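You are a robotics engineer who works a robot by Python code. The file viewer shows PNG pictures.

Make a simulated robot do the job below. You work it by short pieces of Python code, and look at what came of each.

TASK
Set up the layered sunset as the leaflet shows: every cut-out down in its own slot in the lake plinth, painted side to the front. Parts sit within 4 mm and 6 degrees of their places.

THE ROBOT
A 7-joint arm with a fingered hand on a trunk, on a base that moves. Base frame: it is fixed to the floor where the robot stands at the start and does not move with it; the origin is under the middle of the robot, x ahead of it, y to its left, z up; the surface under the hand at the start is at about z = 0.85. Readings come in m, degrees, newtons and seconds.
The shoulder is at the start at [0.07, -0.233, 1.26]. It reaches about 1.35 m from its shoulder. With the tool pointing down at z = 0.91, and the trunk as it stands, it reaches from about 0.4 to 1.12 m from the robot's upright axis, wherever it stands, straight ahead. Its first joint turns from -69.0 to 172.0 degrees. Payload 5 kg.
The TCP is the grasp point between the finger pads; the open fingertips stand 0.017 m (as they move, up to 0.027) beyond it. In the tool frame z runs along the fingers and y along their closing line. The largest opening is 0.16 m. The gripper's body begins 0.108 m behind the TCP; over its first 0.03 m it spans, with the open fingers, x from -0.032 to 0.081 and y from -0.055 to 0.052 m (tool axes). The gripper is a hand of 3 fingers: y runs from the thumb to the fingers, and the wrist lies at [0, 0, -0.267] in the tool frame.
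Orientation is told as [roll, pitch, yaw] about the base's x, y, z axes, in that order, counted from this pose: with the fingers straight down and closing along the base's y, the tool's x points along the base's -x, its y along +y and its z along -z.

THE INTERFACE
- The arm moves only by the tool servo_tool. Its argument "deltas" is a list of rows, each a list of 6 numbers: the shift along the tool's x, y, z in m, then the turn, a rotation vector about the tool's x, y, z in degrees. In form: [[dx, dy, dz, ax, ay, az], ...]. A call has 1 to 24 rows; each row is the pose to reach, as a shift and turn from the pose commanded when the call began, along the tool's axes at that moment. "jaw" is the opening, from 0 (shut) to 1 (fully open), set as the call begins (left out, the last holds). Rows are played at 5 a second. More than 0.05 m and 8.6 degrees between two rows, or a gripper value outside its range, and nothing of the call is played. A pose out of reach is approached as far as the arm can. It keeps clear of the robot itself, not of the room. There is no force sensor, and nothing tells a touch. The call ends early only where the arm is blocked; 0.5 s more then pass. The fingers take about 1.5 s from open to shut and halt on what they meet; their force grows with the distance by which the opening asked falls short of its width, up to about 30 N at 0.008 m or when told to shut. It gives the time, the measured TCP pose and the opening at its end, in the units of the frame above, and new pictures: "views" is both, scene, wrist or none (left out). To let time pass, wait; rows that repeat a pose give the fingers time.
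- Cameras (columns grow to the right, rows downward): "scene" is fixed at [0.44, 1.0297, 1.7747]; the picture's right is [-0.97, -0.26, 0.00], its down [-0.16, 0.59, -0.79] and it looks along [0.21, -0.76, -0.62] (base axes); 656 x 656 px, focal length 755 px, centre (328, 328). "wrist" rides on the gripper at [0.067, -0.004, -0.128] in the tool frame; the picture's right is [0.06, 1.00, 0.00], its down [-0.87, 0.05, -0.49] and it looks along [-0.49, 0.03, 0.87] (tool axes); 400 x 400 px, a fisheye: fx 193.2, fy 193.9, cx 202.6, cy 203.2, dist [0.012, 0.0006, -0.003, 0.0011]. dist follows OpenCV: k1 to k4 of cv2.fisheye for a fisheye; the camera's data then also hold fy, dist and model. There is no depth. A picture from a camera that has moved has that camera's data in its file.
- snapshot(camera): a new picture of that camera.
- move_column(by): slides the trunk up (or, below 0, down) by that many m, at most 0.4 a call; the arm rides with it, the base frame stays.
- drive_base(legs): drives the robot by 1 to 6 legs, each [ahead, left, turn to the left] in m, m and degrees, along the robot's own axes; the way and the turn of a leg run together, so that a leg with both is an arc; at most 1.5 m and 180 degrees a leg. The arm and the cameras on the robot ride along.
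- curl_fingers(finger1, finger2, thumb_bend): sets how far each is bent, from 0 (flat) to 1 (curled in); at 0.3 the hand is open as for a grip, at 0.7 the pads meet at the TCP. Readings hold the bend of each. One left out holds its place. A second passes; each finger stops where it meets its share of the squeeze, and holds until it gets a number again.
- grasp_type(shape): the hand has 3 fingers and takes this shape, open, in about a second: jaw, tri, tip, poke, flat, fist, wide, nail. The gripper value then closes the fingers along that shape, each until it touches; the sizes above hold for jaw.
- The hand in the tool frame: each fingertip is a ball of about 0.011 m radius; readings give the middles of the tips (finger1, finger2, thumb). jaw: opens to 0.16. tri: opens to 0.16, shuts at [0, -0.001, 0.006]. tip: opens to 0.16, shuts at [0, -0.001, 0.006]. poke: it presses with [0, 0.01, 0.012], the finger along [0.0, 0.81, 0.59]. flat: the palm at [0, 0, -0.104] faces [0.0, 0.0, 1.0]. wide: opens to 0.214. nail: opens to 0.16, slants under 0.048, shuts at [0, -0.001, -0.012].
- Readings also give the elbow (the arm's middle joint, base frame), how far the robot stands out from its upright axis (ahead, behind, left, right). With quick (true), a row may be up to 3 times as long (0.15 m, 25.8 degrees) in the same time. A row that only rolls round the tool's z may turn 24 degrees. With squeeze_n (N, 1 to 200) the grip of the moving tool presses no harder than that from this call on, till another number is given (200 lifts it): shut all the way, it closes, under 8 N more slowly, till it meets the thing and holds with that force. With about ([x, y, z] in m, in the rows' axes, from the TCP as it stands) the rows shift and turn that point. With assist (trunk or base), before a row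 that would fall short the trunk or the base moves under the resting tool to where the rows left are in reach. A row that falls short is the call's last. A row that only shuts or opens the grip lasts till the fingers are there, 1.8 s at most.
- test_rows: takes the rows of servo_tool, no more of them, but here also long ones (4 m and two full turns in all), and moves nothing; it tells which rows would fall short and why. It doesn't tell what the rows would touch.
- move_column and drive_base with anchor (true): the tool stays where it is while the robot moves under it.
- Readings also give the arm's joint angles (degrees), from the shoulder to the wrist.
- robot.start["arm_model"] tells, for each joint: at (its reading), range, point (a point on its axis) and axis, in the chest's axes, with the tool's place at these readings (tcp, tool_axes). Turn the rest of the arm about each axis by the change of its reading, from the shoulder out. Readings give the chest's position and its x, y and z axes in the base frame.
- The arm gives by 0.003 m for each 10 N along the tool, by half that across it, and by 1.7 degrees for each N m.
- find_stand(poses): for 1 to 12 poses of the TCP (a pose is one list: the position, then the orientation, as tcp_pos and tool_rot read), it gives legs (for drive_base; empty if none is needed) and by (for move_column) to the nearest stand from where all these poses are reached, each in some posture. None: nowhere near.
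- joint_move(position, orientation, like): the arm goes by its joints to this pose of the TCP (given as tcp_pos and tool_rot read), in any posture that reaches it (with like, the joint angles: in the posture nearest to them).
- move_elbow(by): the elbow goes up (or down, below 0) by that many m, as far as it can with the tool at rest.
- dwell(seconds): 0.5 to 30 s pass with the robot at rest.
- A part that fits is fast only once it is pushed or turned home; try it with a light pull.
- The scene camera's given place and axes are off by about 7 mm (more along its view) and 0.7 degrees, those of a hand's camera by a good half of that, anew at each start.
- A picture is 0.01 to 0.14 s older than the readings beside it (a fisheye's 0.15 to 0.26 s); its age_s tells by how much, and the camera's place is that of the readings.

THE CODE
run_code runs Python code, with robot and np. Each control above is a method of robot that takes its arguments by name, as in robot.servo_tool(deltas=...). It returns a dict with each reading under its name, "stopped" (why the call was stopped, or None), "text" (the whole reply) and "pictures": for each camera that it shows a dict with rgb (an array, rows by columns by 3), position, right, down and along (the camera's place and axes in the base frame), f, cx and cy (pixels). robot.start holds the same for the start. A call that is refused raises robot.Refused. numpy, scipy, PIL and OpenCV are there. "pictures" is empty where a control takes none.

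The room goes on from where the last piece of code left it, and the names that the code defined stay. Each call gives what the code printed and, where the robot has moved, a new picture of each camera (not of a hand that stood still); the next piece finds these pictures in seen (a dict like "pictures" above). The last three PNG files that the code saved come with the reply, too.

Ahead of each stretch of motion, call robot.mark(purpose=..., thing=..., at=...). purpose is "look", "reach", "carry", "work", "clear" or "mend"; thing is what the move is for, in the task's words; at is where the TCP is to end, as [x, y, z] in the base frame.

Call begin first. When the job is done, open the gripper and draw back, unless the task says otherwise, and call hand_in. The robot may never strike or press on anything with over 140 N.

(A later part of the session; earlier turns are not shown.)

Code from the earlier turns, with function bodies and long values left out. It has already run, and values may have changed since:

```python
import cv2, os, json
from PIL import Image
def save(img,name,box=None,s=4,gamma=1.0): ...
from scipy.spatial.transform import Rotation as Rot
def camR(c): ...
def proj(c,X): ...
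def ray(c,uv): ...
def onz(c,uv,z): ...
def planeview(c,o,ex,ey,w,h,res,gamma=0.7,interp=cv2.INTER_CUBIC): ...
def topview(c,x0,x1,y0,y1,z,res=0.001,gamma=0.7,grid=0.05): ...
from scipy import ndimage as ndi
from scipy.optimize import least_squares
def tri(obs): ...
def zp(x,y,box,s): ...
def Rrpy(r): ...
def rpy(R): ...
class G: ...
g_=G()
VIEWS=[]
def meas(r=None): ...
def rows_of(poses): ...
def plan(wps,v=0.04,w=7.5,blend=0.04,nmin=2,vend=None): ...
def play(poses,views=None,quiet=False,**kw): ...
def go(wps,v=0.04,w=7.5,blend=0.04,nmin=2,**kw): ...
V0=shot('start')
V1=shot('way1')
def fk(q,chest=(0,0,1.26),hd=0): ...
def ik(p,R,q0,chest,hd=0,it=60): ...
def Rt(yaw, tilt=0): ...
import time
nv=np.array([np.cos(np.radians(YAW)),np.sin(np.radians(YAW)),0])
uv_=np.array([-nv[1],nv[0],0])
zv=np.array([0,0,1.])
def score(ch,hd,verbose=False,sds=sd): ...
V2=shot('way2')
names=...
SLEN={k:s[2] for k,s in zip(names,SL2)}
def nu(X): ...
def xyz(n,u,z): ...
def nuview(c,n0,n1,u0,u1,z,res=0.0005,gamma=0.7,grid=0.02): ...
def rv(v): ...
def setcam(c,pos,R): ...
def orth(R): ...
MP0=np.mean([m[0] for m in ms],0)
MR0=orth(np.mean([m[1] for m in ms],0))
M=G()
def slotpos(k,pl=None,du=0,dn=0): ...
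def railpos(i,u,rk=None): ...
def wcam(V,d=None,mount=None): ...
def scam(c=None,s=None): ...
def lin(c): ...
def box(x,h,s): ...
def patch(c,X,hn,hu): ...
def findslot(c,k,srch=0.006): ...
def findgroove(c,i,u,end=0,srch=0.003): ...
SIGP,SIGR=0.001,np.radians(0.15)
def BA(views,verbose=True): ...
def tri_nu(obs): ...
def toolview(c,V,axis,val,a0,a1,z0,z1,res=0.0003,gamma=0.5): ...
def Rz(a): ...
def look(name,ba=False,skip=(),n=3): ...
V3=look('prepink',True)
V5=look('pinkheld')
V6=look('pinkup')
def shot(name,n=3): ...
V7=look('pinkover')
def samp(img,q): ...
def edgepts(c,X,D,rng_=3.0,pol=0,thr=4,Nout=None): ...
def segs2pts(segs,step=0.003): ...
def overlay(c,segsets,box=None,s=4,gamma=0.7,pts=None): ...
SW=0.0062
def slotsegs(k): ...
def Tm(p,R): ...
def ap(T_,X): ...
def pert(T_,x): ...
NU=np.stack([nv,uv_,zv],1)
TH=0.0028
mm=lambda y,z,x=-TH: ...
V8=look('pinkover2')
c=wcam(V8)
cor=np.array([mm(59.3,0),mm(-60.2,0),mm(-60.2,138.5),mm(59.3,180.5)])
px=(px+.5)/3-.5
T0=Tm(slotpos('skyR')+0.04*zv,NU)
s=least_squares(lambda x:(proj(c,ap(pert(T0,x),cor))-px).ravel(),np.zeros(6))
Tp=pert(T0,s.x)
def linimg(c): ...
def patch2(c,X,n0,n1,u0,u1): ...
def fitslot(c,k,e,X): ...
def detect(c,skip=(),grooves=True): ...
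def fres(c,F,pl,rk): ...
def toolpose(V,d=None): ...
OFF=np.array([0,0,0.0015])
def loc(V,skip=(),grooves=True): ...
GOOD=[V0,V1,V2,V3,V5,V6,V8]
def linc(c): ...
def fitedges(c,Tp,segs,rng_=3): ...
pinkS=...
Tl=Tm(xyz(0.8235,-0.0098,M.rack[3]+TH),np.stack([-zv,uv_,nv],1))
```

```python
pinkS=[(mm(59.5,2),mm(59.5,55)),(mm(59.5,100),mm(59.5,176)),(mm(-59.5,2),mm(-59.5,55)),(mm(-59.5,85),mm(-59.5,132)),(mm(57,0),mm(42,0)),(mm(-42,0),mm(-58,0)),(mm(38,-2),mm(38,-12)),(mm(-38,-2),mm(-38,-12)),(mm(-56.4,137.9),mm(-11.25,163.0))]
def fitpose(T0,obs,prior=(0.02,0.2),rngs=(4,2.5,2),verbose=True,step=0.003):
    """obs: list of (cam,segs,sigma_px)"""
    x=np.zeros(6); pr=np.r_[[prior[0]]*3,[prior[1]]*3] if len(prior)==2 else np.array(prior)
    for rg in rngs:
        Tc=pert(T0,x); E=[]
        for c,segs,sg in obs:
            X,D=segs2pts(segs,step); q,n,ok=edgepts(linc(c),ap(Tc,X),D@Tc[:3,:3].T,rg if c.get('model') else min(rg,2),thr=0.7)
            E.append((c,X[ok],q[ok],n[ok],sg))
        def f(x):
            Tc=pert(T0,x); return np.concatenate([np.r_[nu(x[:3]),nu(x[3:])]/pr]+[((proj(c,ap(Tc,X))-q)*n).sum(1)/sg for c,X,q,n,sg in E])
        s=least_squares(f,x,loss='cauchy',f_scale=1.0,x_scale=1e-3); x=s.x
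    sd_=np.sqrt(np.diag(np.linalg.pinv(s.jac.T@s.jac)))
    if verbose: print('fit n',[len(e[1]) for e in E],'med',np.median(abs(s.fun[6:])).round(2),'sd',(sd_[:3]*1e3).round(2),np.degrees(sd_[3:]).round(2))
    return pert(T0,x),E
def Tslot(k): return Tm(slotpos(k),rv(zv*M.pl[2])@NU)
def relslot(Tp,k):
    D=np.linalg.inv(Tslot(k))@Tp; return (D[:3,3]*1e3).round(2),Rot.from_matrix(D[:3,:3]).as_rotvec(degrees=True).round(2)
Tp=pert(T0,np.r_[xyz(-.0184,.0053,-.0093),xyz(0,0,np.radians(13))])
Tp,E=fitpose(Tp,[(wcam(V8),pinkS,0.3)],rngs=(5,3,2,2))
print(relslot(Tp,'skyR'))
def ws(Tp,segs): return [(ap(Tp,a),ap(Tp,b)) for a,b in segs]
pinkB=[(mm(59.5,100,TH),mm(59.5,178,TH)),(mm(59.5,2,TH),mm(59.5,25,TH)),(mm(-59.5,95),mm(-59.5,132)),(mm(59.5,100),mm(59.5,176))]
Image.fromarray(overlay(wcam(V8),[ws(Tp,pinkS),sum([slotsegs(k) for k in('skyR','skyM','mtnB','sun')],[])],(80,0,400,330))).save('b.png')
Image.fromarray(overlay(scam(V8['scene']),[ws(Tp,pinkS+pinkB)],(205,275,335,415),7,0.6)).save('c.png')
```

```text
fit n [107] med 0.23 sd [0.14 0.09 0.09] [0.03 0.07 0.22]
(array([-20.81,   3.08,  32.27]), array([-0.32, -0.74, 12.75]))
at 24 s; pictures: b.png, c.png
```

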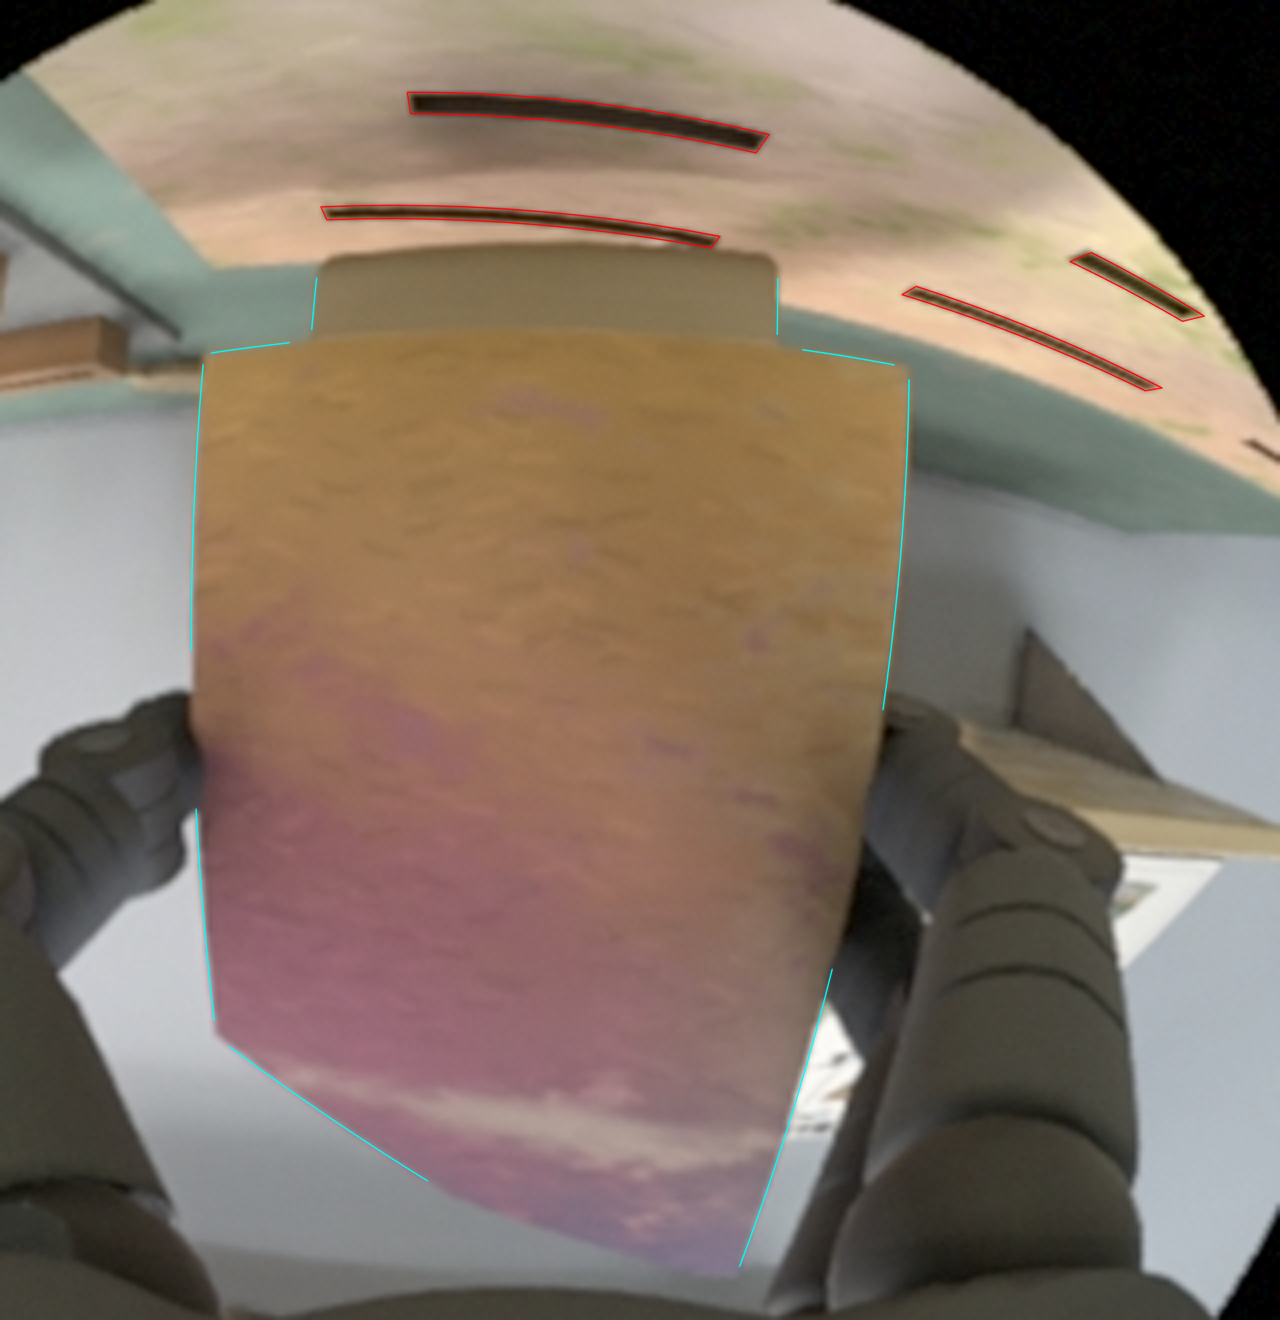

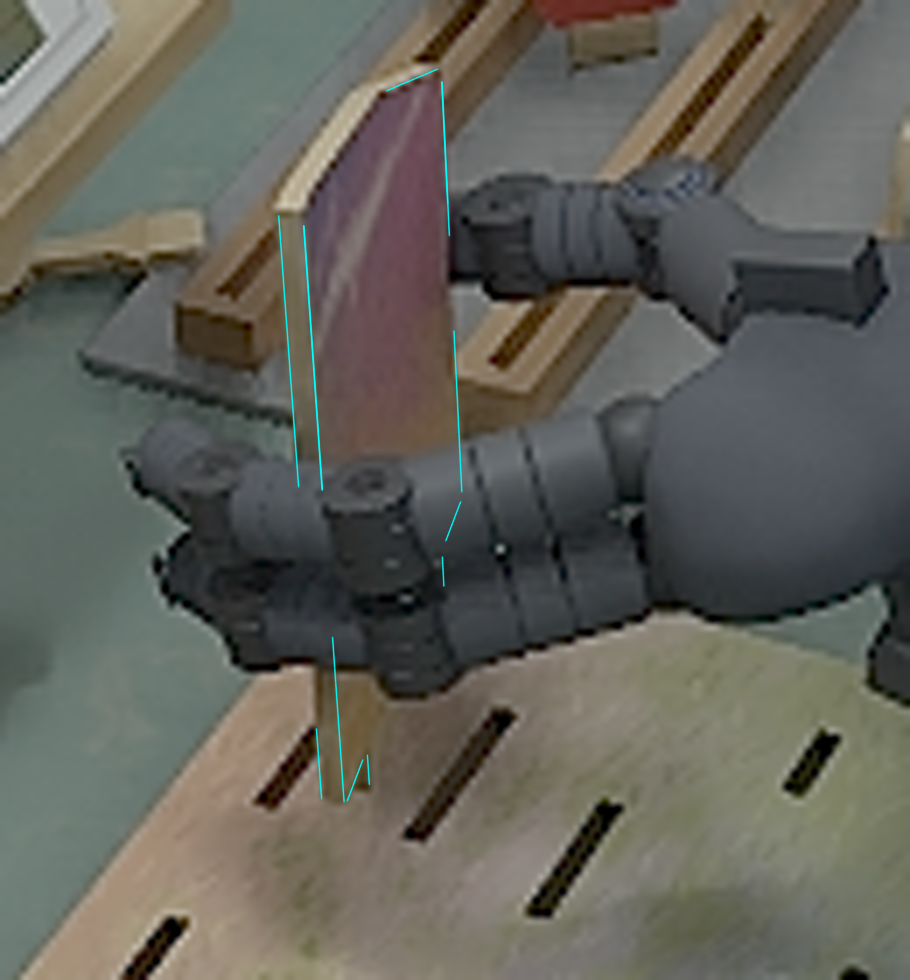

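```python
def cmd_for(Tp,Tgoal,V):
    """commanded pose that takes the part from Tp (seen in V) to Tgoal"""
    p,R=toolpose(V); Th=Tm(p,R); Tn=Tgoal@np.linalg.inv(Tp)@Th
    cp,cR=V['cmd']
    return cp+(Tn[:3,3]-p),orth(Tn[:3,:3]@R.T@cR)
def up(T_,h,dn=0,du=0): T2=T_.copy(); T2[:3,3]+=xyz(dn,du,h); return T2
def carryT(Tp,Va,Vb):
    return Tm(*toolpose(Vb))@np.linalg.inv(Tm(*toolpose(Va)))@Tp
def look(name,skip=(),grooves=True,n=3):
    V=shot(name,n); V['cmd']=(g_.p.copy(),g_.R.copy()); V['d']=np.zeros(6); loc(V,skip,grooves)
    p,R=toolpose(V)
    print(name,'feat',len(V['F']),'slots',sum(f[0]=='s' for f in V['F']),'rms %.2f'%np.sqrt(np.mean(np.r_[0,fres(wcam(V),V['F'],M.pl,M.rack)]**2)),'| vs cmd: vis',(nu(p-g_.p)*1e3).round(1),nu(Rot.from_matrix(R@g_.R.T).as_rotvec(degrees=True)).round(2),'read',(nu(V['p']-g_.p)*1e3).round(1),'sd',(np.sqrt(np.diag(V['cov']))[:3]*1e3).round(2))
    return V
def shot(name,n=3):
    out={}; time.sleep(0.3)
    for cam in('wrist','scene'):
        ims=[]
        for i in range(12):
            c=dict(robot.snapshot(camera=cam)['pictures'][cam]); im=c['rgb'].astype(float)
            if ims and cam=='wrist' and (np.abs(cv2.blur(ims[0]-im,(3,3)).mean(2))>5).sum()>60: ims=[]
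            ims.append(im)
            if len(ims)>=n+(cam=='wrist'): break
        if cam=='wrist' and i>n: print('  (frames: %d)'%(i+1))
        c['rgb']=np.mean(ims[-n:],0).round().astype(np.uint8); out[cam]=c
    r=g_.last
    out['p'],out['R']=meas(r); out['tips']=np.array(r['fingertips']); out['name']=name; out['r']={k:v for k,v in r.items() if k!='pictures'}
    VIEWS.append(out); return out
p,R=cmd_for(Tp,up(Tslot('skyR'),0.0215),V8)
pl=plan([(p,R)],v=0.015,w=5)
print(robot.test_rows(deltas=rows_of(pl))['text'])
play(pl,squeeze_n=6)
V9=look('pinkover3')
Tp9,E=fitpose(carryT(Tp,V8,V9),[(wcam(V9),pinkS,0.3)],rngs=(7,5,3,2,2))
print(relslot(Tp9,'skyR'),[f[1] for f in V9['F']])
Image.fromarray(overlay(wcam(V9),[ws(Tp9,pinkS),sum([slotsegs(k) for k in('skyR','skyM','mtnB','sun')],[])],(80,0,400,330))).save('b.png')
Image.fromarray(overlay(scam(V9['scene']),[ws(Tp9,pinkS+pinkB)],(205,275,335,415),7,0.6)).save('c.png')
```

```text
every row is in reach
fingertips at the last pose, as now bent (base frame): [[0.88, 0.13, 0.96], [0.884, 0.126, 0.989], [0.839, 0.015, 0.974]]
t 25.9 tcp [0.8581, 0.0765, 0.9746] [0.2, -77.1, -20.9] err mm [0.6 0.8 0.6] [-0.13  0.18  0.05] w 0.0973 q [17.0, 75.2, -51.3, 128.1, 82.2, -69.0, -67.2]
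  (frames: 12)
pinkover3 feat 4 slots 2 rms 0.87 | vs cmd: vis [ 1.2 -0.3 -0.3] [-0.26 -0.03  0.42] read [0.5 0.8 0.6] sd [0.37 0.19 0.24]
fit n [106] med 0.3 sd [0.15 0.09 0.09] [0.04 0.07 0.23]
(array([ 0.92, -0.36, 19.24]), array([-0.19,  0.04,  0.56])) [('mtnB', 1), ('mtnB', -1), (3, 4), (4, 4)]
at 26 s; pictures: scene, wrist, b.png, c.png
```

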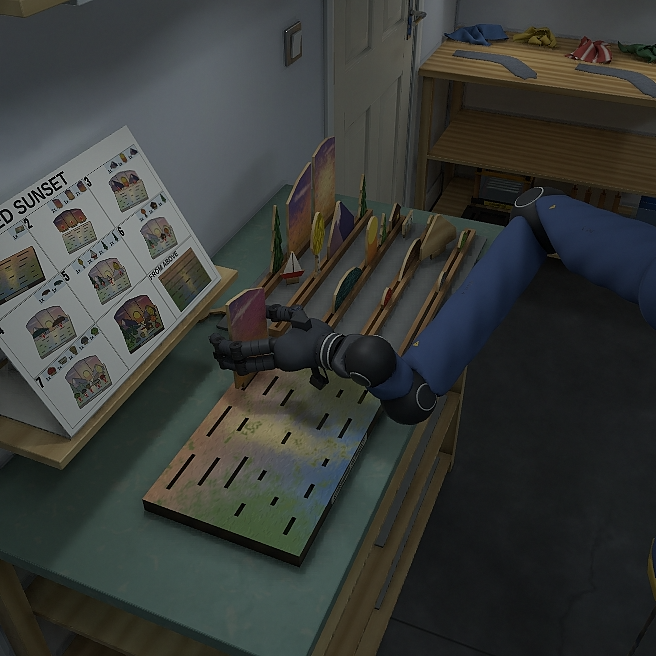

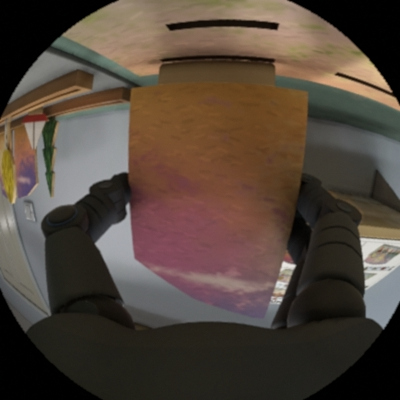

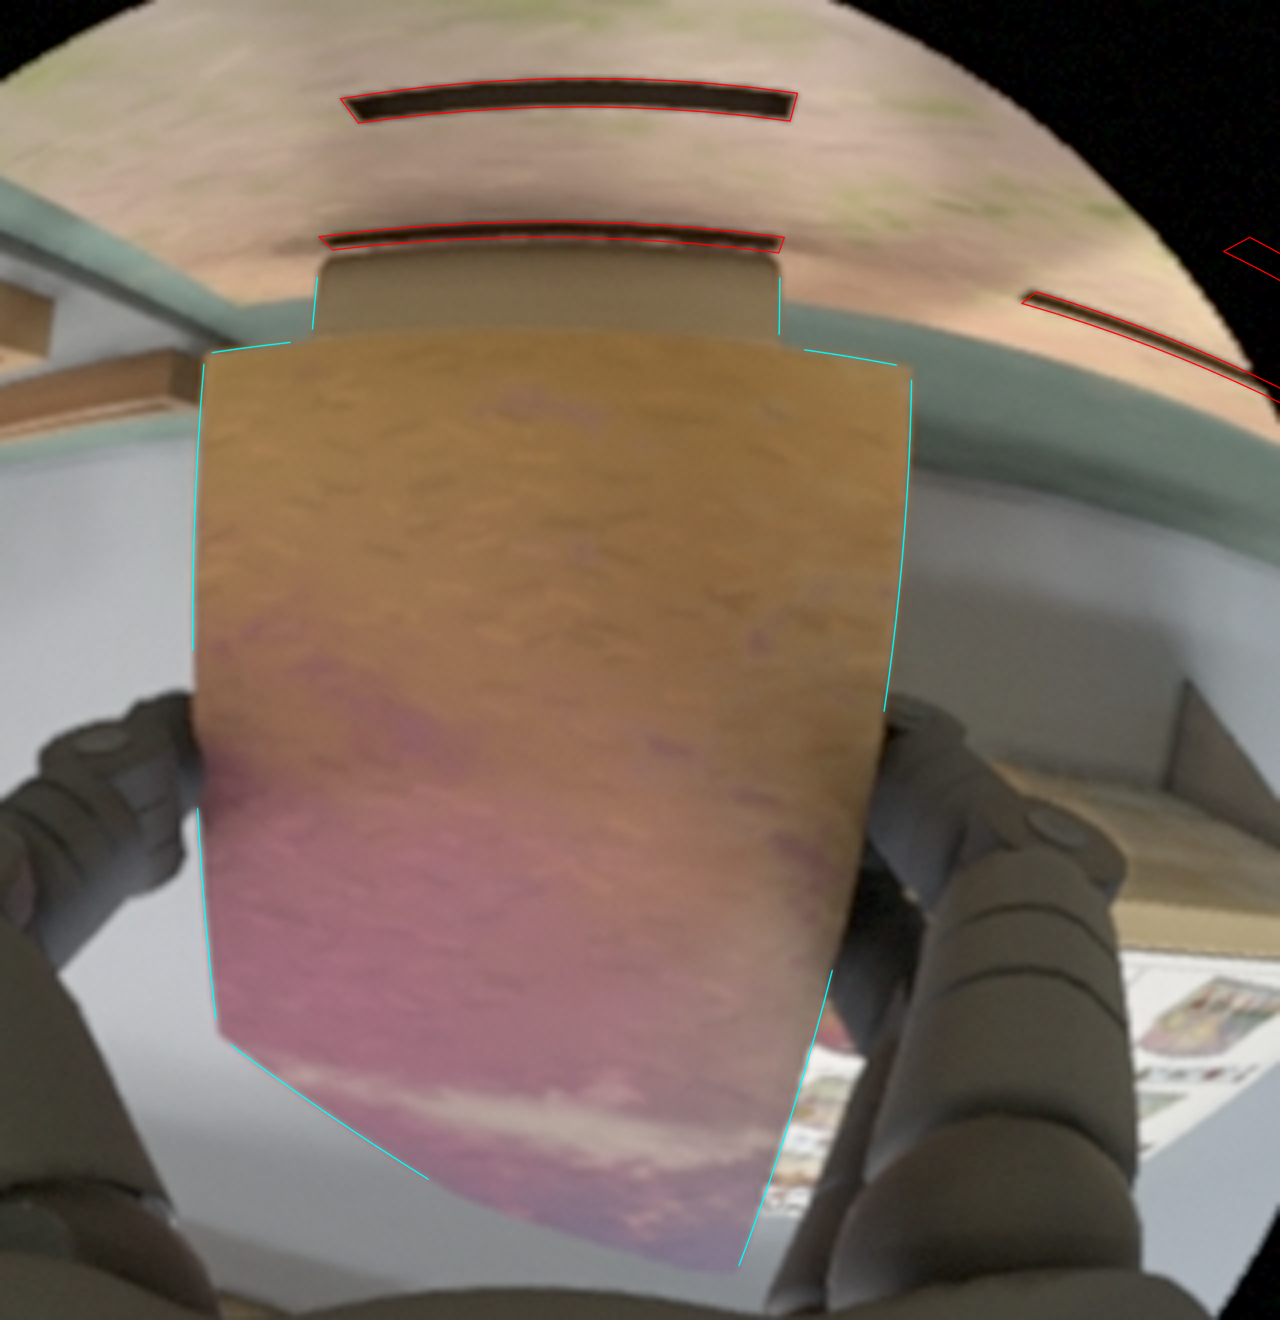

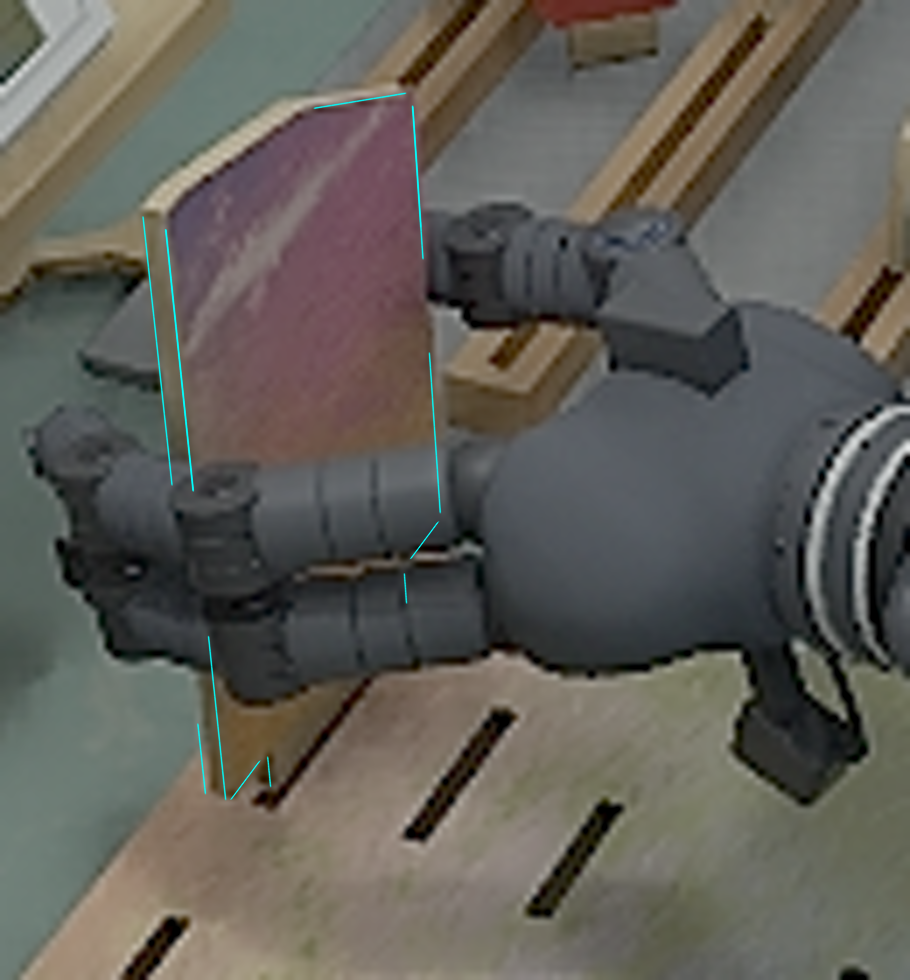

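```python
def insert(Tp,V,k,hs,dn=0,du=0,**kw):
    return play([cmd_for(Tp,up(Tslot(k),h,dn,du),V) for h in hs],**kw)
insert(Tp9,V9,'skyR',[0.0185,0.017,0.0145,0.011,0.006,0.002,0.0],dn=0.0002)
V10=look('pinkin',skip=('skyR',))
Tp10,E=fitpose(carryT(Tp9,V9,V10),[(wcam(V10),pinkS[:4]+pinkS[8:],0.3)],rngs=(7,5,3,2,2))
print(relslot(Tp10,'skyR'),[f[1] for f in V10['F']])
Image.fromarray(overlay(wcam(V10),[ws(Tp10,pinkS),sum([slotsegs(k) for k in('skyR','skyM','mtnB','sun')],[])],(80,0,400,330))).save('b.png')
Image.fromarray(overlay(scam(V10['scene']),[ws(Tp10,pinkS+pinkB)],(205,275,335,415),7,0.6)).save('c.png')
```

```text
t 28.5 tcp [0.8552, 0.0778, 0.9558] [1.5, -77.1, -22.5] err mm [-1.4  2.   1. ] [-0.05  0.14  0.28] w 0.0972 q [5.7, 69.4, -37.6, 127.3, 80.2, -65.9, -71.3]
  (frames: 12)
pinkin feat 2 slots 2 rms 0.22 | vs cmd: vis [ 0.7 -0.6  0.3] [-0.11  0.13  0.25] read [-1.7  1.8  1. ] sd [0.37 0.19 0.22]
fit n [91] med 0.27 sd [0.24 0.16 0.22] [0.04 0.1  0.43]
(array([ 1.58, -0.01,  0.24]), array([ 0.18, -1.57, -0.26])) [('mtnB', 1), ('mtnB', -1)]
at 29 s; pictures: scene, wrist, b.png, c.png
```

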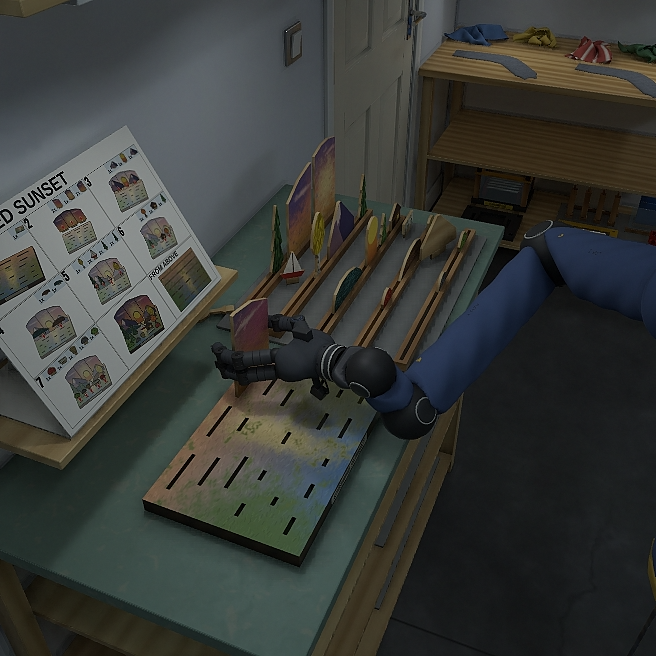

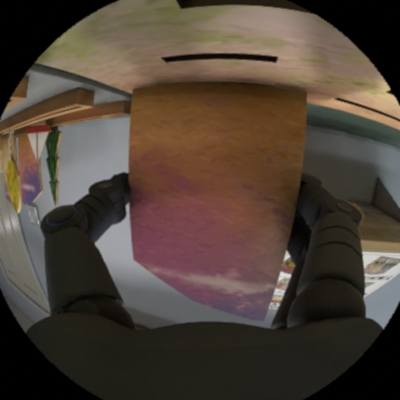

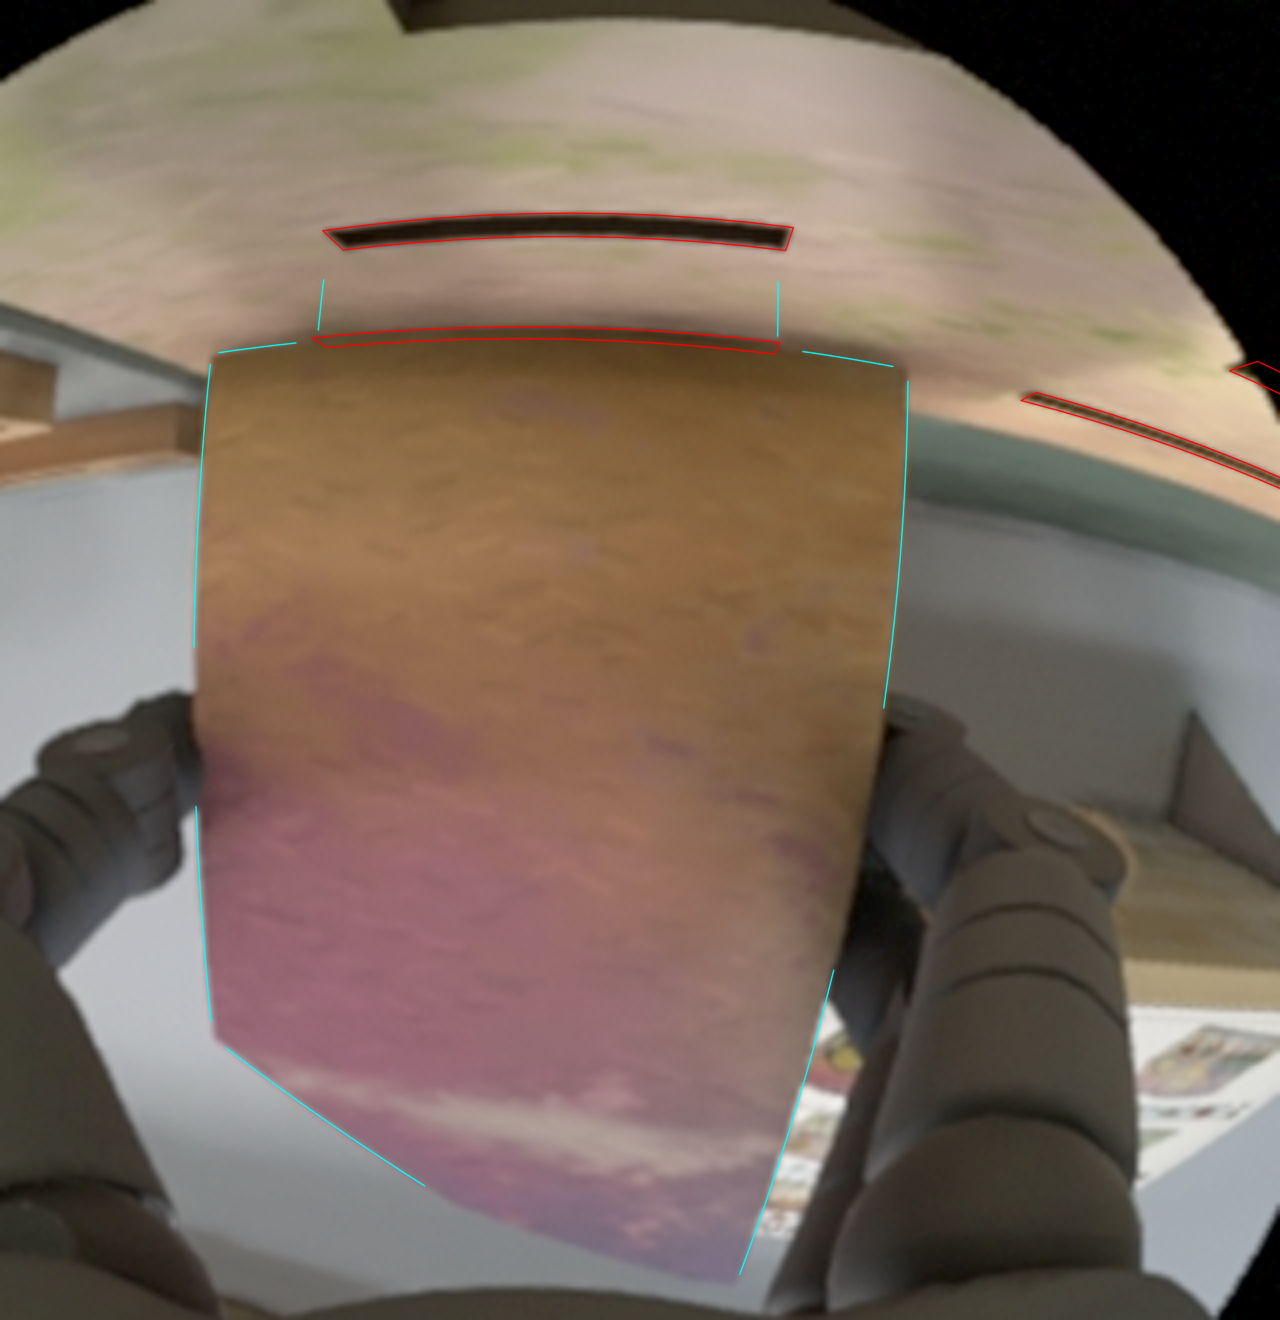

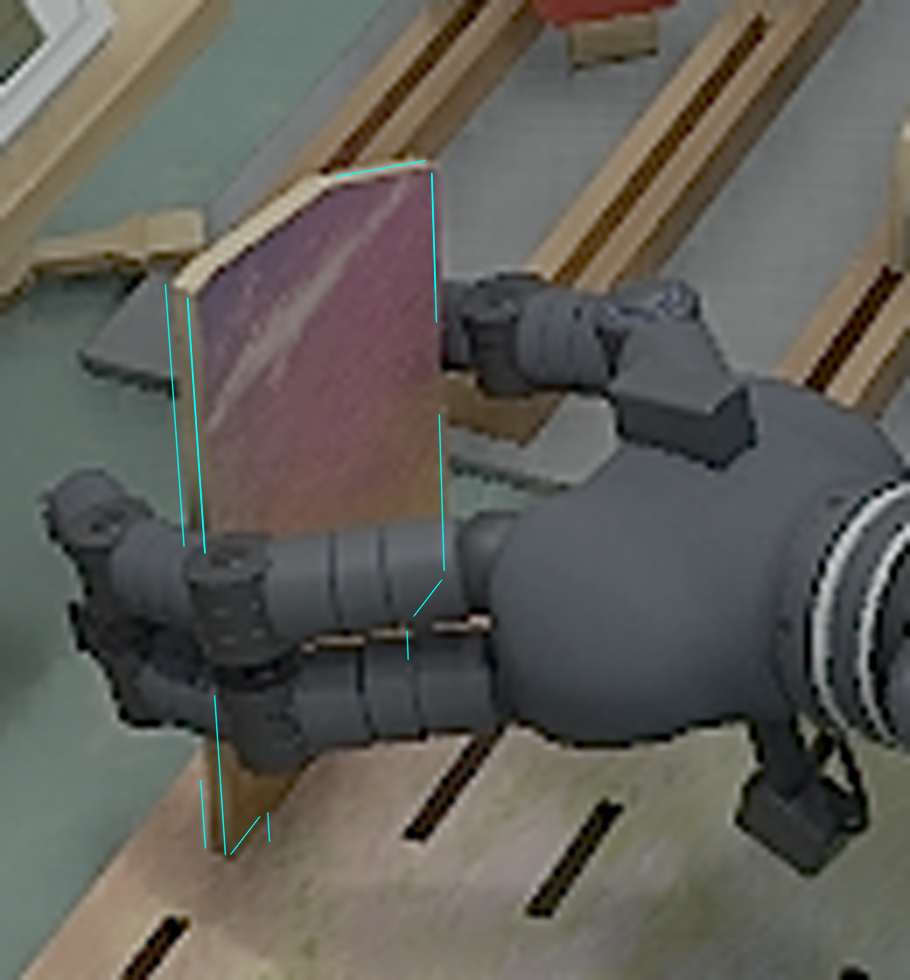

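```python
back=g_.p-0.075*g_.R[:,2]+0.01*zv
pl=[(g_.p,g_.R)]+plan([(back,g_.R),(xyz(0.70,0.13,1.06),Rt(15,45)),(xyz(0.72,-0.06,1.10),Rt(45,20))],blend=0.03)
print(len(pl),robot.test_rows(deltas=rows_of(pl))['text'])
robot.mark(purpose='clear',thing='right sky panel',at=back.tolist())
play(pl[:1],jaw=0.92)
robot.mark(purpose='reach',thing='middle sky panel',at=xyz(0.942,-0.385,1.045).tolist())
play(pl[1:])
V11=look('way3',skip=('skyR',))
GOOD+=[V9,V11]; BA(GOOD)
save(V11['wrist']['rgb'],'a.png',None,3,0.7)
```

```text
15 would fall short: row 5, 6, 7, 8, 9, 10, 11, 12, 13, 14, 15 (row 5: the arm can't take that pose from this posture; short by 0.008 m and 2.0 degrees; another posture of the arm reaches the last pose; with assist the robot looks for a place from which the rows are in reach)
fingertips at the last pose, as now bent (base frame): [[0.662, -0.121, 1.078], [0.685, -0.103, 1.085], [0.741, -0.209, 1.112]]
t 30.1 tcp [0.8558, 0.0777, 0.9558] [1.5, -77.1, -22.5] err mm [-0.8  1.9  1. ] [-0.05  0.14  0.28] w 0.1484 q [5.8, 69.1, -37.6, 127.3, 80.5, -65.9, -71.7]
t 31.9 tcp [0.7684, 0.0821, 1.0032] [-9.6, -69.9, -7.3] err mm [ 63.8 241.7 -96.8] [ 19.16 -53.89 -38.93] w 0.148 q [-14.4, 57.9, -5.7, 141.2, 73.4, -74.2, -91.4]
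  (frames: 12)
way3 feat 0 slots 0 rms 0.00 | vs cmd: vis [ 15.2 124.  -47.3] [ 26.45 -50.64 -38.92] read [ 29.5 248.2 -96.8] sd [1. 1. 1.]
mount [-0.38  1.48 -0.63][-0.4  -0.36 -0.07] +- [0.89 2.71 0.81][0.11 0.11 0.12]
scene [ 4.62 -4.76  4.04][ 0.09 -0.02  0.26]
pl [ 9.1900e+00 -6.6000e-01  4.4800e+00  8.7741e+02 -1.4300e+00] [0.92 2.73 2.28 0.81 1.35]
rack [ 598.78   85.01   10.44  876.3    53.75 -449.38] rms 0.46
start 12 [-0.35  0.37 -0.22][-0.07  0.06 -0.06] 0.36
way1 14 [-1.16 -0.53 -0.43][-0.14 -0.04 -0.08] 0.36
way2 18 [0.32 1.6  0.71][-0.05 -0.04 -0.05] 0.43
prepink 4 [ 0.26  0.44 -0.73][-0.03 -0.05 -0.03] 0.53
pinkheld 1 [ 0.23 -0.33 -0.31][-0.01 -0.01  0.01] 0.13
pinkup 6 [-0.35 -0.29  0.52][ 0.02 -0.01  0.01] 0.48
pinkover2 5 [-0.48 -0.62  0.79][0.02 0.2  0.02] 0.77
pinkover3 4 [ 0.28 -0.22 -0.93][-0.11 -0.06  0.21] 0.68
numpy/_core/fromnumeric.py:3860: RuntimeWarning: Mean of empty slice.
  return _methods._mean(a, axis=axis, dtype=dtype,
numpy/_core/_methods.py:144: RuntimeWarning: invalid value encountered in scalar divide
  ret = ret.dtype.type(ret / rcount)
way3 0 [0. 0. 0.][0. 0. 0.] nan
at 32 s; pictures: scene, wrist, a.png
```

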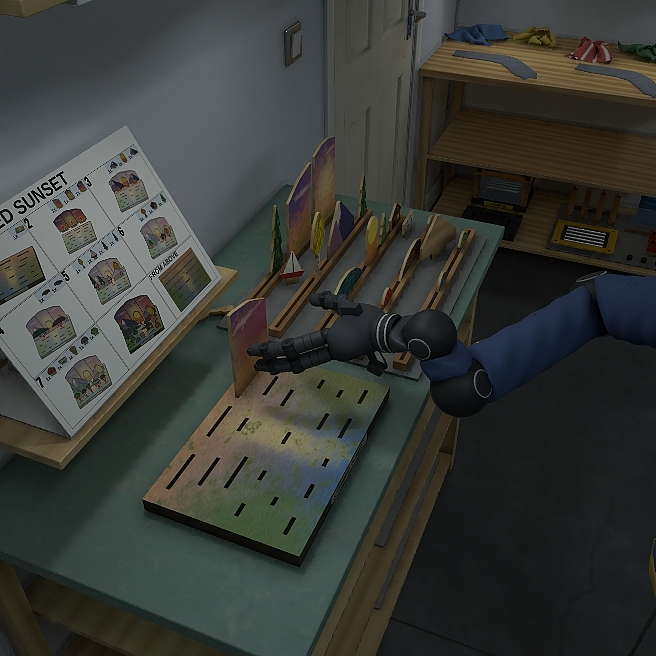

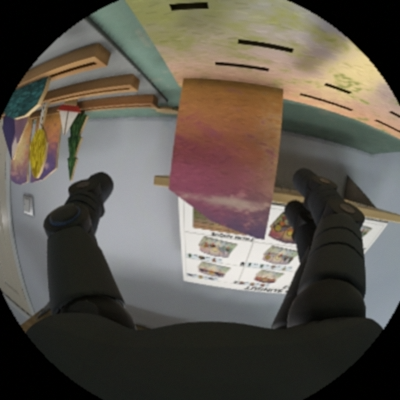

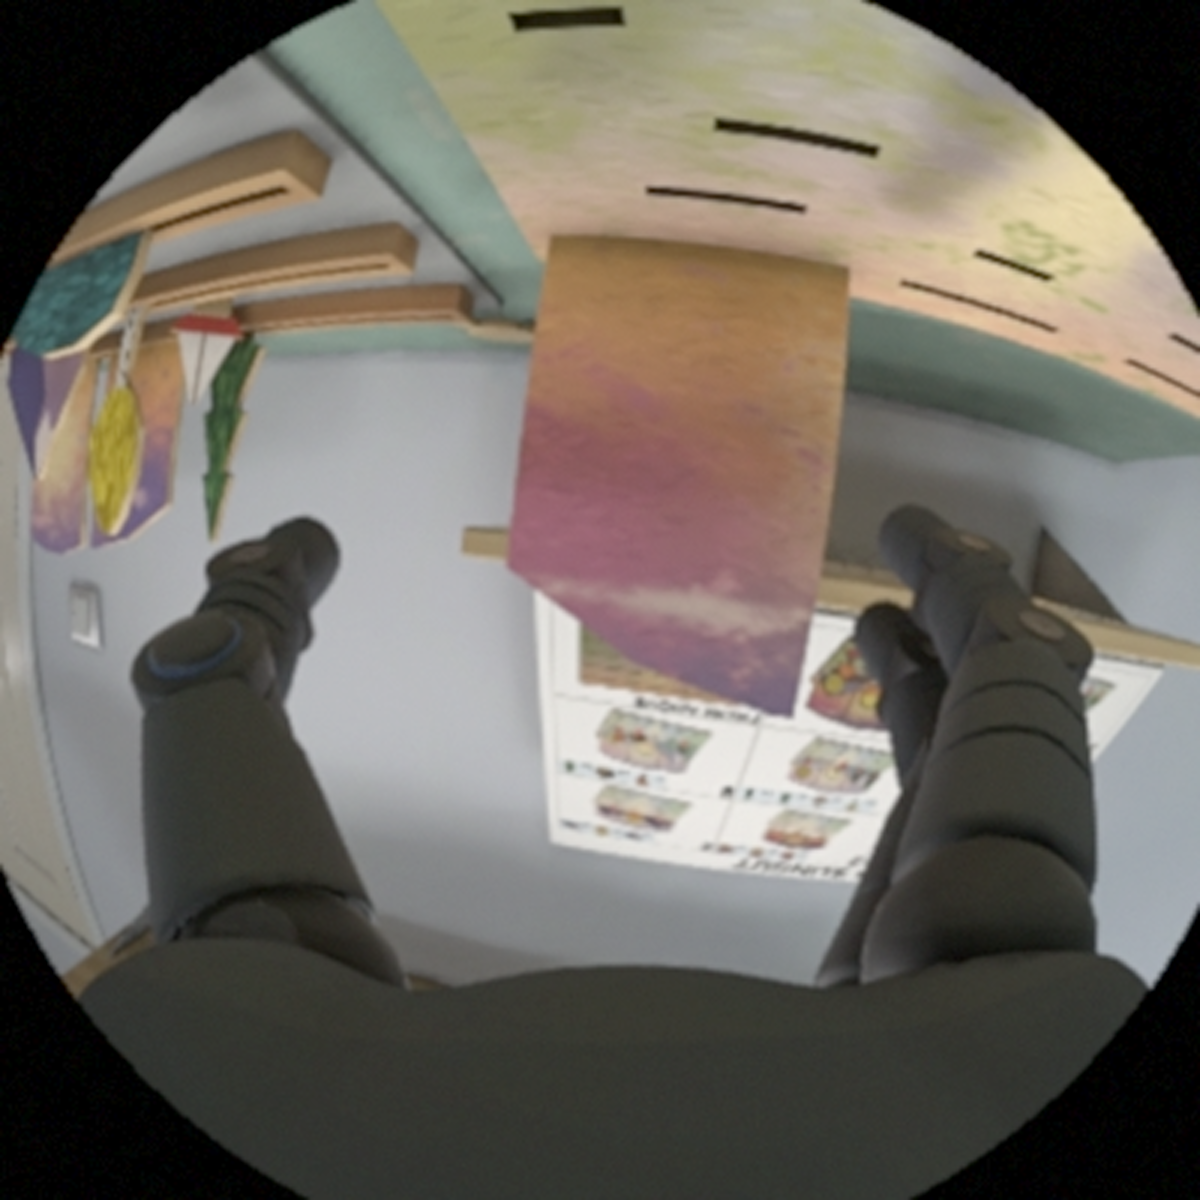

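```python
print(g_.last['text'])
g_.p,g_.R=meas(); g_.p=g_.p-OFF
V11.pop('prior'); V11.pop('cmd'); V11['d']=np.zeros(6); loc(V11,('skyR',)); print([f[1] for f in V11['F']])
def check(poses):
    t=robot.test_rows(deltas=rows_of(poses[:24]))['text']
    return t.startswith('every row'),t.split('\n')[0]
_play=play
def play(poses,test=True,**kw):
    if test and len(poses)>1:
        ok,t=check(poses if len(poses)<=24 else poses[1::2]+poses[-1:])
        if not ok: raise RuntimeError(t)
    r=_play(poses,**kw)
    p,R=meas(r)
    if np.linalg.norm(p-g_.p)>0.008 or 'short' in r['text']:
        print(r['text']); g_.p,g_.R=p-OFF,R; raise RuntimeError('fell short')
    return r
for wps in([(xyz(0.745,0.17,1.05),Rt(0,45)),(xyz(0.75,0.0,1.11),Rt(40,15))],[(xyz(0.75,0.15,1.07),Rt(5,45)),(xyz(0.76,-0.05,1.11),Rt(40,15))],[(xyz(0.755,0.12,1.08),Rt(0,45)),(xyz(0.78,-0.2,1.12),Rt(30,15))]):
    pl=plan(wps); print(len(pl),check(pl))
```

```text
clock: 31.9
tcp_pos: [0.7684, 0.0821, 1.0032]
tool_rot: [-9.6, -69.9, -7.3]
gripper_width: 0.148
shape: jaw
bend: [0.33, 0.33, 0.33]
fingertips: [[0.0154, 0.0844, 0.0058], [-0.0153, 0.0856, 0.0063], [0.0004, -0.0859, 0.0056]]
joint angles: [-14.4, 57.9, -5.7, 141.2, 73.4, -74.2, -91.4]
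elbow: [0.2572, -0.1869, 0.9624]
out of reach, approached as far as the arm can: row 4 (row 4: the arm can't take that pose from this posture; short by 0.008 m and 2.0 degrees)
joints allow a turn about the tool's z of: [280.0, -100.0]
trunk travel left (down, up): [-0.651, 0.289]
robot x, y, heading: [0.0042, 0.474, 18.3]
stands out: [0.676, 0.28, 0.28, 0.813]
chest position: [0.0073, 0.467, 1.2617]
chest axes: [[0.9482, 0.3176, -0.0014], [-0.3176, 0.9482, 0.0053], [0.003, -0.0046, 1.0]]
[('skyM', 0), ('mtnB', 1), ('mtnB', -1), ('brown', 1), ('brown', -1), (2, 4), (3, 4)]
12 (False, 'would fall short: row 5, 6, 7, 8, 9, 10, 11, 12 (row 5: joint 6 at its end (1 is at the shoulder); short by 0.021 m and 7.0 degrees; another posture of the arm reaches the last pose; with assist the robot looks for a place from which the rows are in reach)')
12 (False, 'would fall short: row 5, 6, 7, 8, 9, 10, 11, 12 (row 5: joint 6 at its end (1 is at the shoulder); short by 0.022 m and 6.0 degrees; another posture of the arm reaches the last pose; with assist the robot looks for a place from which the rows are in reach)')
14 (False, 'would fall short: row 5, 6, 7, 8, 9, 10, 11, 12, 13, 14 (row 5: joint 6 at its end (1 is at the shoulder); short by 0.037 m and 7.0 degrees; another posture of the arm reaches the last pose; with assist the robot looks for a place from which the rows are in reach)')
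at 32 s; pictures: scene, wrist
```

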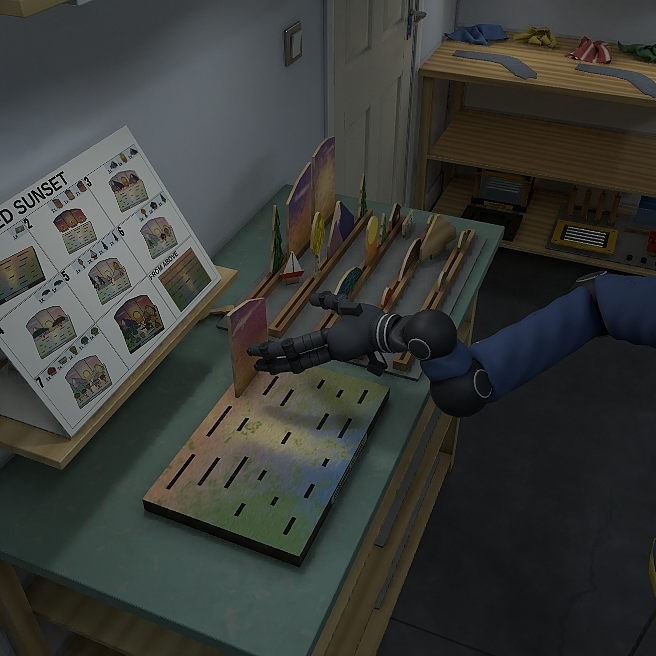

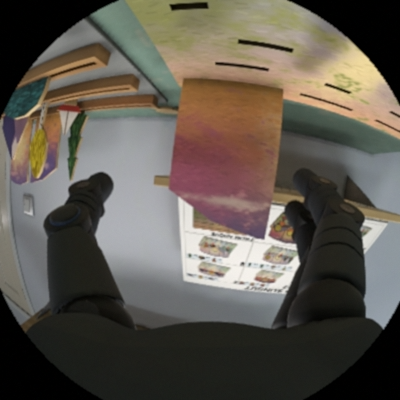

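```python
CH=np.array([0.0073,0.467,1.259]); HD=18.4
q0=np.array(g_.last['joint angles'])
tp,tR=xyz(0.76,-0.08,1.14),Rt(45,15)
q1,e,m,pts=ik(tp,tR,[0,120,-10,110,-55,15,0],CH,HD); print(q1.round(0),e,m)
for t in np.linspace(0,1,11):
    p,R,pts,_=fk(q0+(q1-q0)*t,CH,HD)
    tips=[p+R@np.array(a) for a in([0,0.095,0.01],[0,-0.095,0.01],[0.09,0,-0.15])]
    print(round(t,1),(nu(p)*1e3).round(0),[(nu(a)*1e3).round(0).tolist() for a in tips],(nu(pts[4])*1e3).round(0))
q=q0.copy(); p0,R0_,_,_=fk(q,CH,HD)
for i in range(60):
    pp,RR,pts,axs=fk(q,CH,HD); J=np.vstack([np.cross(axs,pp-pts).T,0.3*axs.T]); nl=np.linalg.svd(J)[2][-1]
    if fk(q+nl,CH,HD)[2][3][2]<pts[3][2]: nl=-nl
    q=q+nl*4+np.degrees(np.linalg.pinv(J)@np.r_[p0-pp,0.3*Rot.from_matrix(R0_@RR.T).as_rotvec()])
    if i%6==0: print(q.round(0),pts[3].round(2))
```

```text
[ 18. 126. -33. 104. -57.  23.  -9.] 3.056667768088496e-16 20.68878826783282
0.0 [ 745.  188. 1011.] [[768.0, 280.0, 1002.0], [740.0, 93.0, 1014.0], [575.0, 211.0, 976.0]] [ 443.  236. 1022.]
0.1 [ 799.  225. 1075.] [[814.0, 317.0, 1052.0], [803.0, 132.0, 1096.0], [638.0, 219.0, 1007.0]] [ 482.  224. 1035.]
0.2 [ 837.  277. 1120.] [[842.0, 365.0, 1082.0], [853.0, 190.0, 1157.0], [692.0, 231.0, 1034.0]] [ 521.  208. 1054.]
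0.3 [ 864.  326. 1136.] [[856.0, 406.0, 1084.0], [891.0, 251.0, 1188.0], [736.0, 241.0, 1052.0]] [ 558.  187. 1079.]
0.4 [ 882.  357. 1125.] [[860.0, 425.0, 1061.0], [921.0, 297.0, 1188.0], [771.0, 238.0, 1059.0]] [ 593.  163. 1112.]
0.5 [ 894.  354. 1095.] [[858.0, 408.0, 1025.0], [947.0, 312.0, 1162.0], [796.0, 213.0, 1061.0]] [ 623.  134. 1154.]
0.6 [ 901.  313. 1063.] [[850.0, 352.0, 993.0], [967.0, 284.0, 1126.0], [809.0, 164.0, 1067.0]] [ 648.  101. 1203.]
0.7 [ 896.  235. 1043.] [[832.0, 267.0, 980.0], [974.0, 211.0, 1094.0], [806.0, 91.0, 1086.0]] [ 665.   65. 1261.]
0.8 [ 875.  131. 1047.] [[802.0, 166.0, 996.0], [959.0, 103.0, 1083.0], [781.0, 6.0, 1125.0]] [ 671.   27. 1327.]
0.9 [ 830.   20. 1081.] [[756.0, 68.0, 1043.0], [912.0, -25.0, 1101.0], [732.0, -77.0, 1188.0]] [ 666.  -11. 1399.]
1.0 [ 760.  -80. 1140.] [[698.0, -13.0, 1113.0], [827.0, -147.0, 1148.0], [660.0, -144.0, 1268.0]] [ 648.  -50. 1476.]
[-14.  60.  -8. 141.  76. -74. -91.] [ 0.26 -0.19  0.96]
[ -8.  72. -23. 141.  89. -75. -89.] [ 0.31 -0.23  1.06]
[  5.  78. -40. 141.  96. -75. -88.] [ 0.35 -0.23  1.12]
[ 20.  80. -58. 141. 101. -75. -88.] [ 0.37 -0.23  1.15]
[ 36.  81. -76. 141. 105. -75. -88.] [ 0.39 -0.22  1.17]
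[ 52.  81. -93. 141. 108. -75. -88.] [ 0.4  -0.22  1.19]
[  68.   81. -111.  141.  111.  -75.  -88.] [ 0.42 -0.22  1.2 ]
[  84.   79. -129.  141.  116.  -75.  -89.] [ 0.43 -0.21  1.22]
[  98.   75. -146.  141.  123.  -76.  -90.] [ 0.46 -0.19  1.25]
[ 107.   68. -161.  141.  137.  -76.  -94.] [ 0.51 -0.15  1.29]
at 32 s; pictures: none, as the robot has not moved
```

```python
t0=time.time(); good=[]
def Rw(head,tilt,spin): return Rz(head)@Rt(spin,tilt)
for u1 in(0.1,0.0,-0.1):
  for z1 in(1.08,1.16):
    for hd1 in(0,20,40):
      for tl in (75,60):
        wps=[(xyz(0.77,u1,z1),Rw(hd1,tl,0)),(xyz(0.78,-0.2,1.14),Rw(hd1/2,25,45-hd1/2)),(xyz(0.85,-0.33,1.14),Rt(75,12))]
        ok,t=check(wps); print(u1,z1,hd1,tl,ok,t[:110])
print(time.time()-t0)
```

```text
0.1 1.08 0 75 False would fall short: row 2, 3 (row 2: joint 1, 5 at its end (1 is at the shoulder); short by 0.078 m and 17.0 deg
0.1 1.08 0 60 False would fall short: row 1, 2, 3 (row 1: the arm can't take that pose from this posture; short by 0.117 m and 13.
0.1 1.08 20 75 False would fall short: row 1, 2, 3 (row 1: the arm can't take that pose from this posture; short by 0.118 m and 29.
0.1 1.08 20 60 False would fall short: row 1, 2, 3 (row 1: the arm can't take that pose from this posture; short by 0.118 m and 29.
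0.1 1.08 40 75 False would fall short: row 1, 2, 3 (row 1: the arm can't take that pose from this posture; short by 0.118 m and 49.
0.1 1.08 40 60 False would fall short: row 1, 2, 3 (row 1: the arm can't take that pose from this posture; short by 0.118 m and 49.
0.1 1.16 0 75 False would fall short: row 1, 2, 3 (row 1: the arm can't take that pose from this posture; short by 0.178 m and 10.
0.1 1.16 0 60 False would fall short: row 1, 2, 3 (row 1: the arm can't take that pose from this posture; short by 0.178 m and 13.
0.1 1.16 20 75 False would fall short: row 1, 2, 3 (row 1: the arm can't take that pose from this posture; short by 0.181 m and 29.
0.1 1.16 20 60 False would fall short: row 1, 2, 3 (row 1: the arm can't take that pose from this posture; short by 0.181 m and 29.
0.1 1.16 40 75 False would fall short: row 1, 2, 3 (row 1: the arm can't take that pose from this posture; short by 0.181 m and 49.
0.1 1.16 40 60 False would fall short: row 1, 2, 3 (row 1: the arm can't take that pose from this posture; short by 0.181 m and 49.
0.0 1.08 0 75 False would fall short: row 2, 3 (row 2: joint 1, 5 at its end (1 is at the shoulder); short by 0.052 m and 17.0 deg
0.0 1.08 0 60 False would fall short: row 1, 2, 3 (row 1: the arm can't take that pose from this posture; short by 0.202 m and 14.
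0.0 1.08 20 75 False would fall short: row 1, 2, 3 (row 1: the arm can't take that pose from this posture; short by 0.203 m and 29.
0.0 1.08 20 60 False would fall short: row 1, 2, 3 (row 1: the arm can't take that pose from this posture; short by 0.203 m and 30.
0.0 1.08 40 75 False would fall short: row 1, 2, 3 (row 1: the arm can't take that pose from this posture; short by 0.203 m and 49.
0.0 1.08 40 60 False would fall short: row 1, 2, 3 (row 1: the arm can't take that pose from this posture; short by 0.203 m and 49.
0.0 1.16 0 75 False would fall short: row 1, 2, 3 (row 1: the arm can't take that pose from this posture; short by 0.242 m and 10.
0.0 1.16 0 60 False would fall short: row 1, 2, 3 (row 1: the arm can't take that pose from this posture; short by 0.243 m and 14.
0.0 1.16 20 75 False would fall short: row 1, 2, 3 (row 1: the arm can't take that pose from this posture; short by 0.245 m and 29.
0.0 1.16 20 60 False would fall short: row 1, 2, 3 (row 1: the arm can't take that pose from this posture; short by 0.245 m and 30.
0.0 1.16 40 75 False would fall short: row 1, 2, 3 (row 1: the arm can't take that pose from this posture; short by 0.245 m and 49.
0.0 1.16 40 60 False would fall short: row 1, 2, 3 (row 1: the arm can't take that pose from this posture; short by 0.245 m and 49.
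-0.1 1.08 0 75 False would fall short: row 2, 3 (row 2: joint 1, 5 at its end (1 is at the shoulder); short by 0.03 m and 17.0 degr
-0.1 1.08 0 60 False would fall short: row 1, 2, 3 (row 1: the arm can't take that pose from this posture; short by 0.296 m and 13.
-0.1 1.08 20 75 False would fall short: row 1, 2, 3 (row 1: the arm can't take that pose from this posture; short by 0.297 m and 29.
-0.1 1.08 20 60 False would fall short: row 1, 2, 3 (row 1: the arm can't take that pose from this posture; short by 0.297 m and 30.
-0.1 1.08 40 75 False would fall short: row 1, 2, 3 (row 1: the arm can't take that pose from this posture; short by 0.297 m and 49.
-0.1 1.08 40 60 False would fall short: row 1, 2, 3 (row 1: the arm can't take that pose from this posture; short by 0.297 m and 49.
-0.1 1.16 0 75 False would fall short: row 2, 3 (row 2: joint 1, 5 at its end (1 is at the shoulder); short by 0.029 m and 20.0 deg
-0.1 1.16 0 60 False would fall short: row 1, 2, 3 (row 1: the arm can't take that pose from this posture; short by 0.325 m and 13.
-0.1 1.16 20 75 False would fall short: row 1, 2, 3 (row 1: the arm can't take that pose from this posture; short by 0.326 m and 29.
-0.1 1.16 20 60 False would fall short: row 1, 2, 3 (row 1: the arm can't take that pose from this posture; short by 0.326 m and 30.
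-0.1 1.16 40 75 False would fall short: row 1, 2, 3 (row 1: the arm can't take that pose from this posture; short by 0.327 m and 49.
-0.1 1.16 40 60 False would fall short: row 1, 2, 3 (row 1: the arm can't take that pose from this posture; short by 0.328 m and 49.
13.405535459518433
at 32 s; pictures: scene, wrist
```

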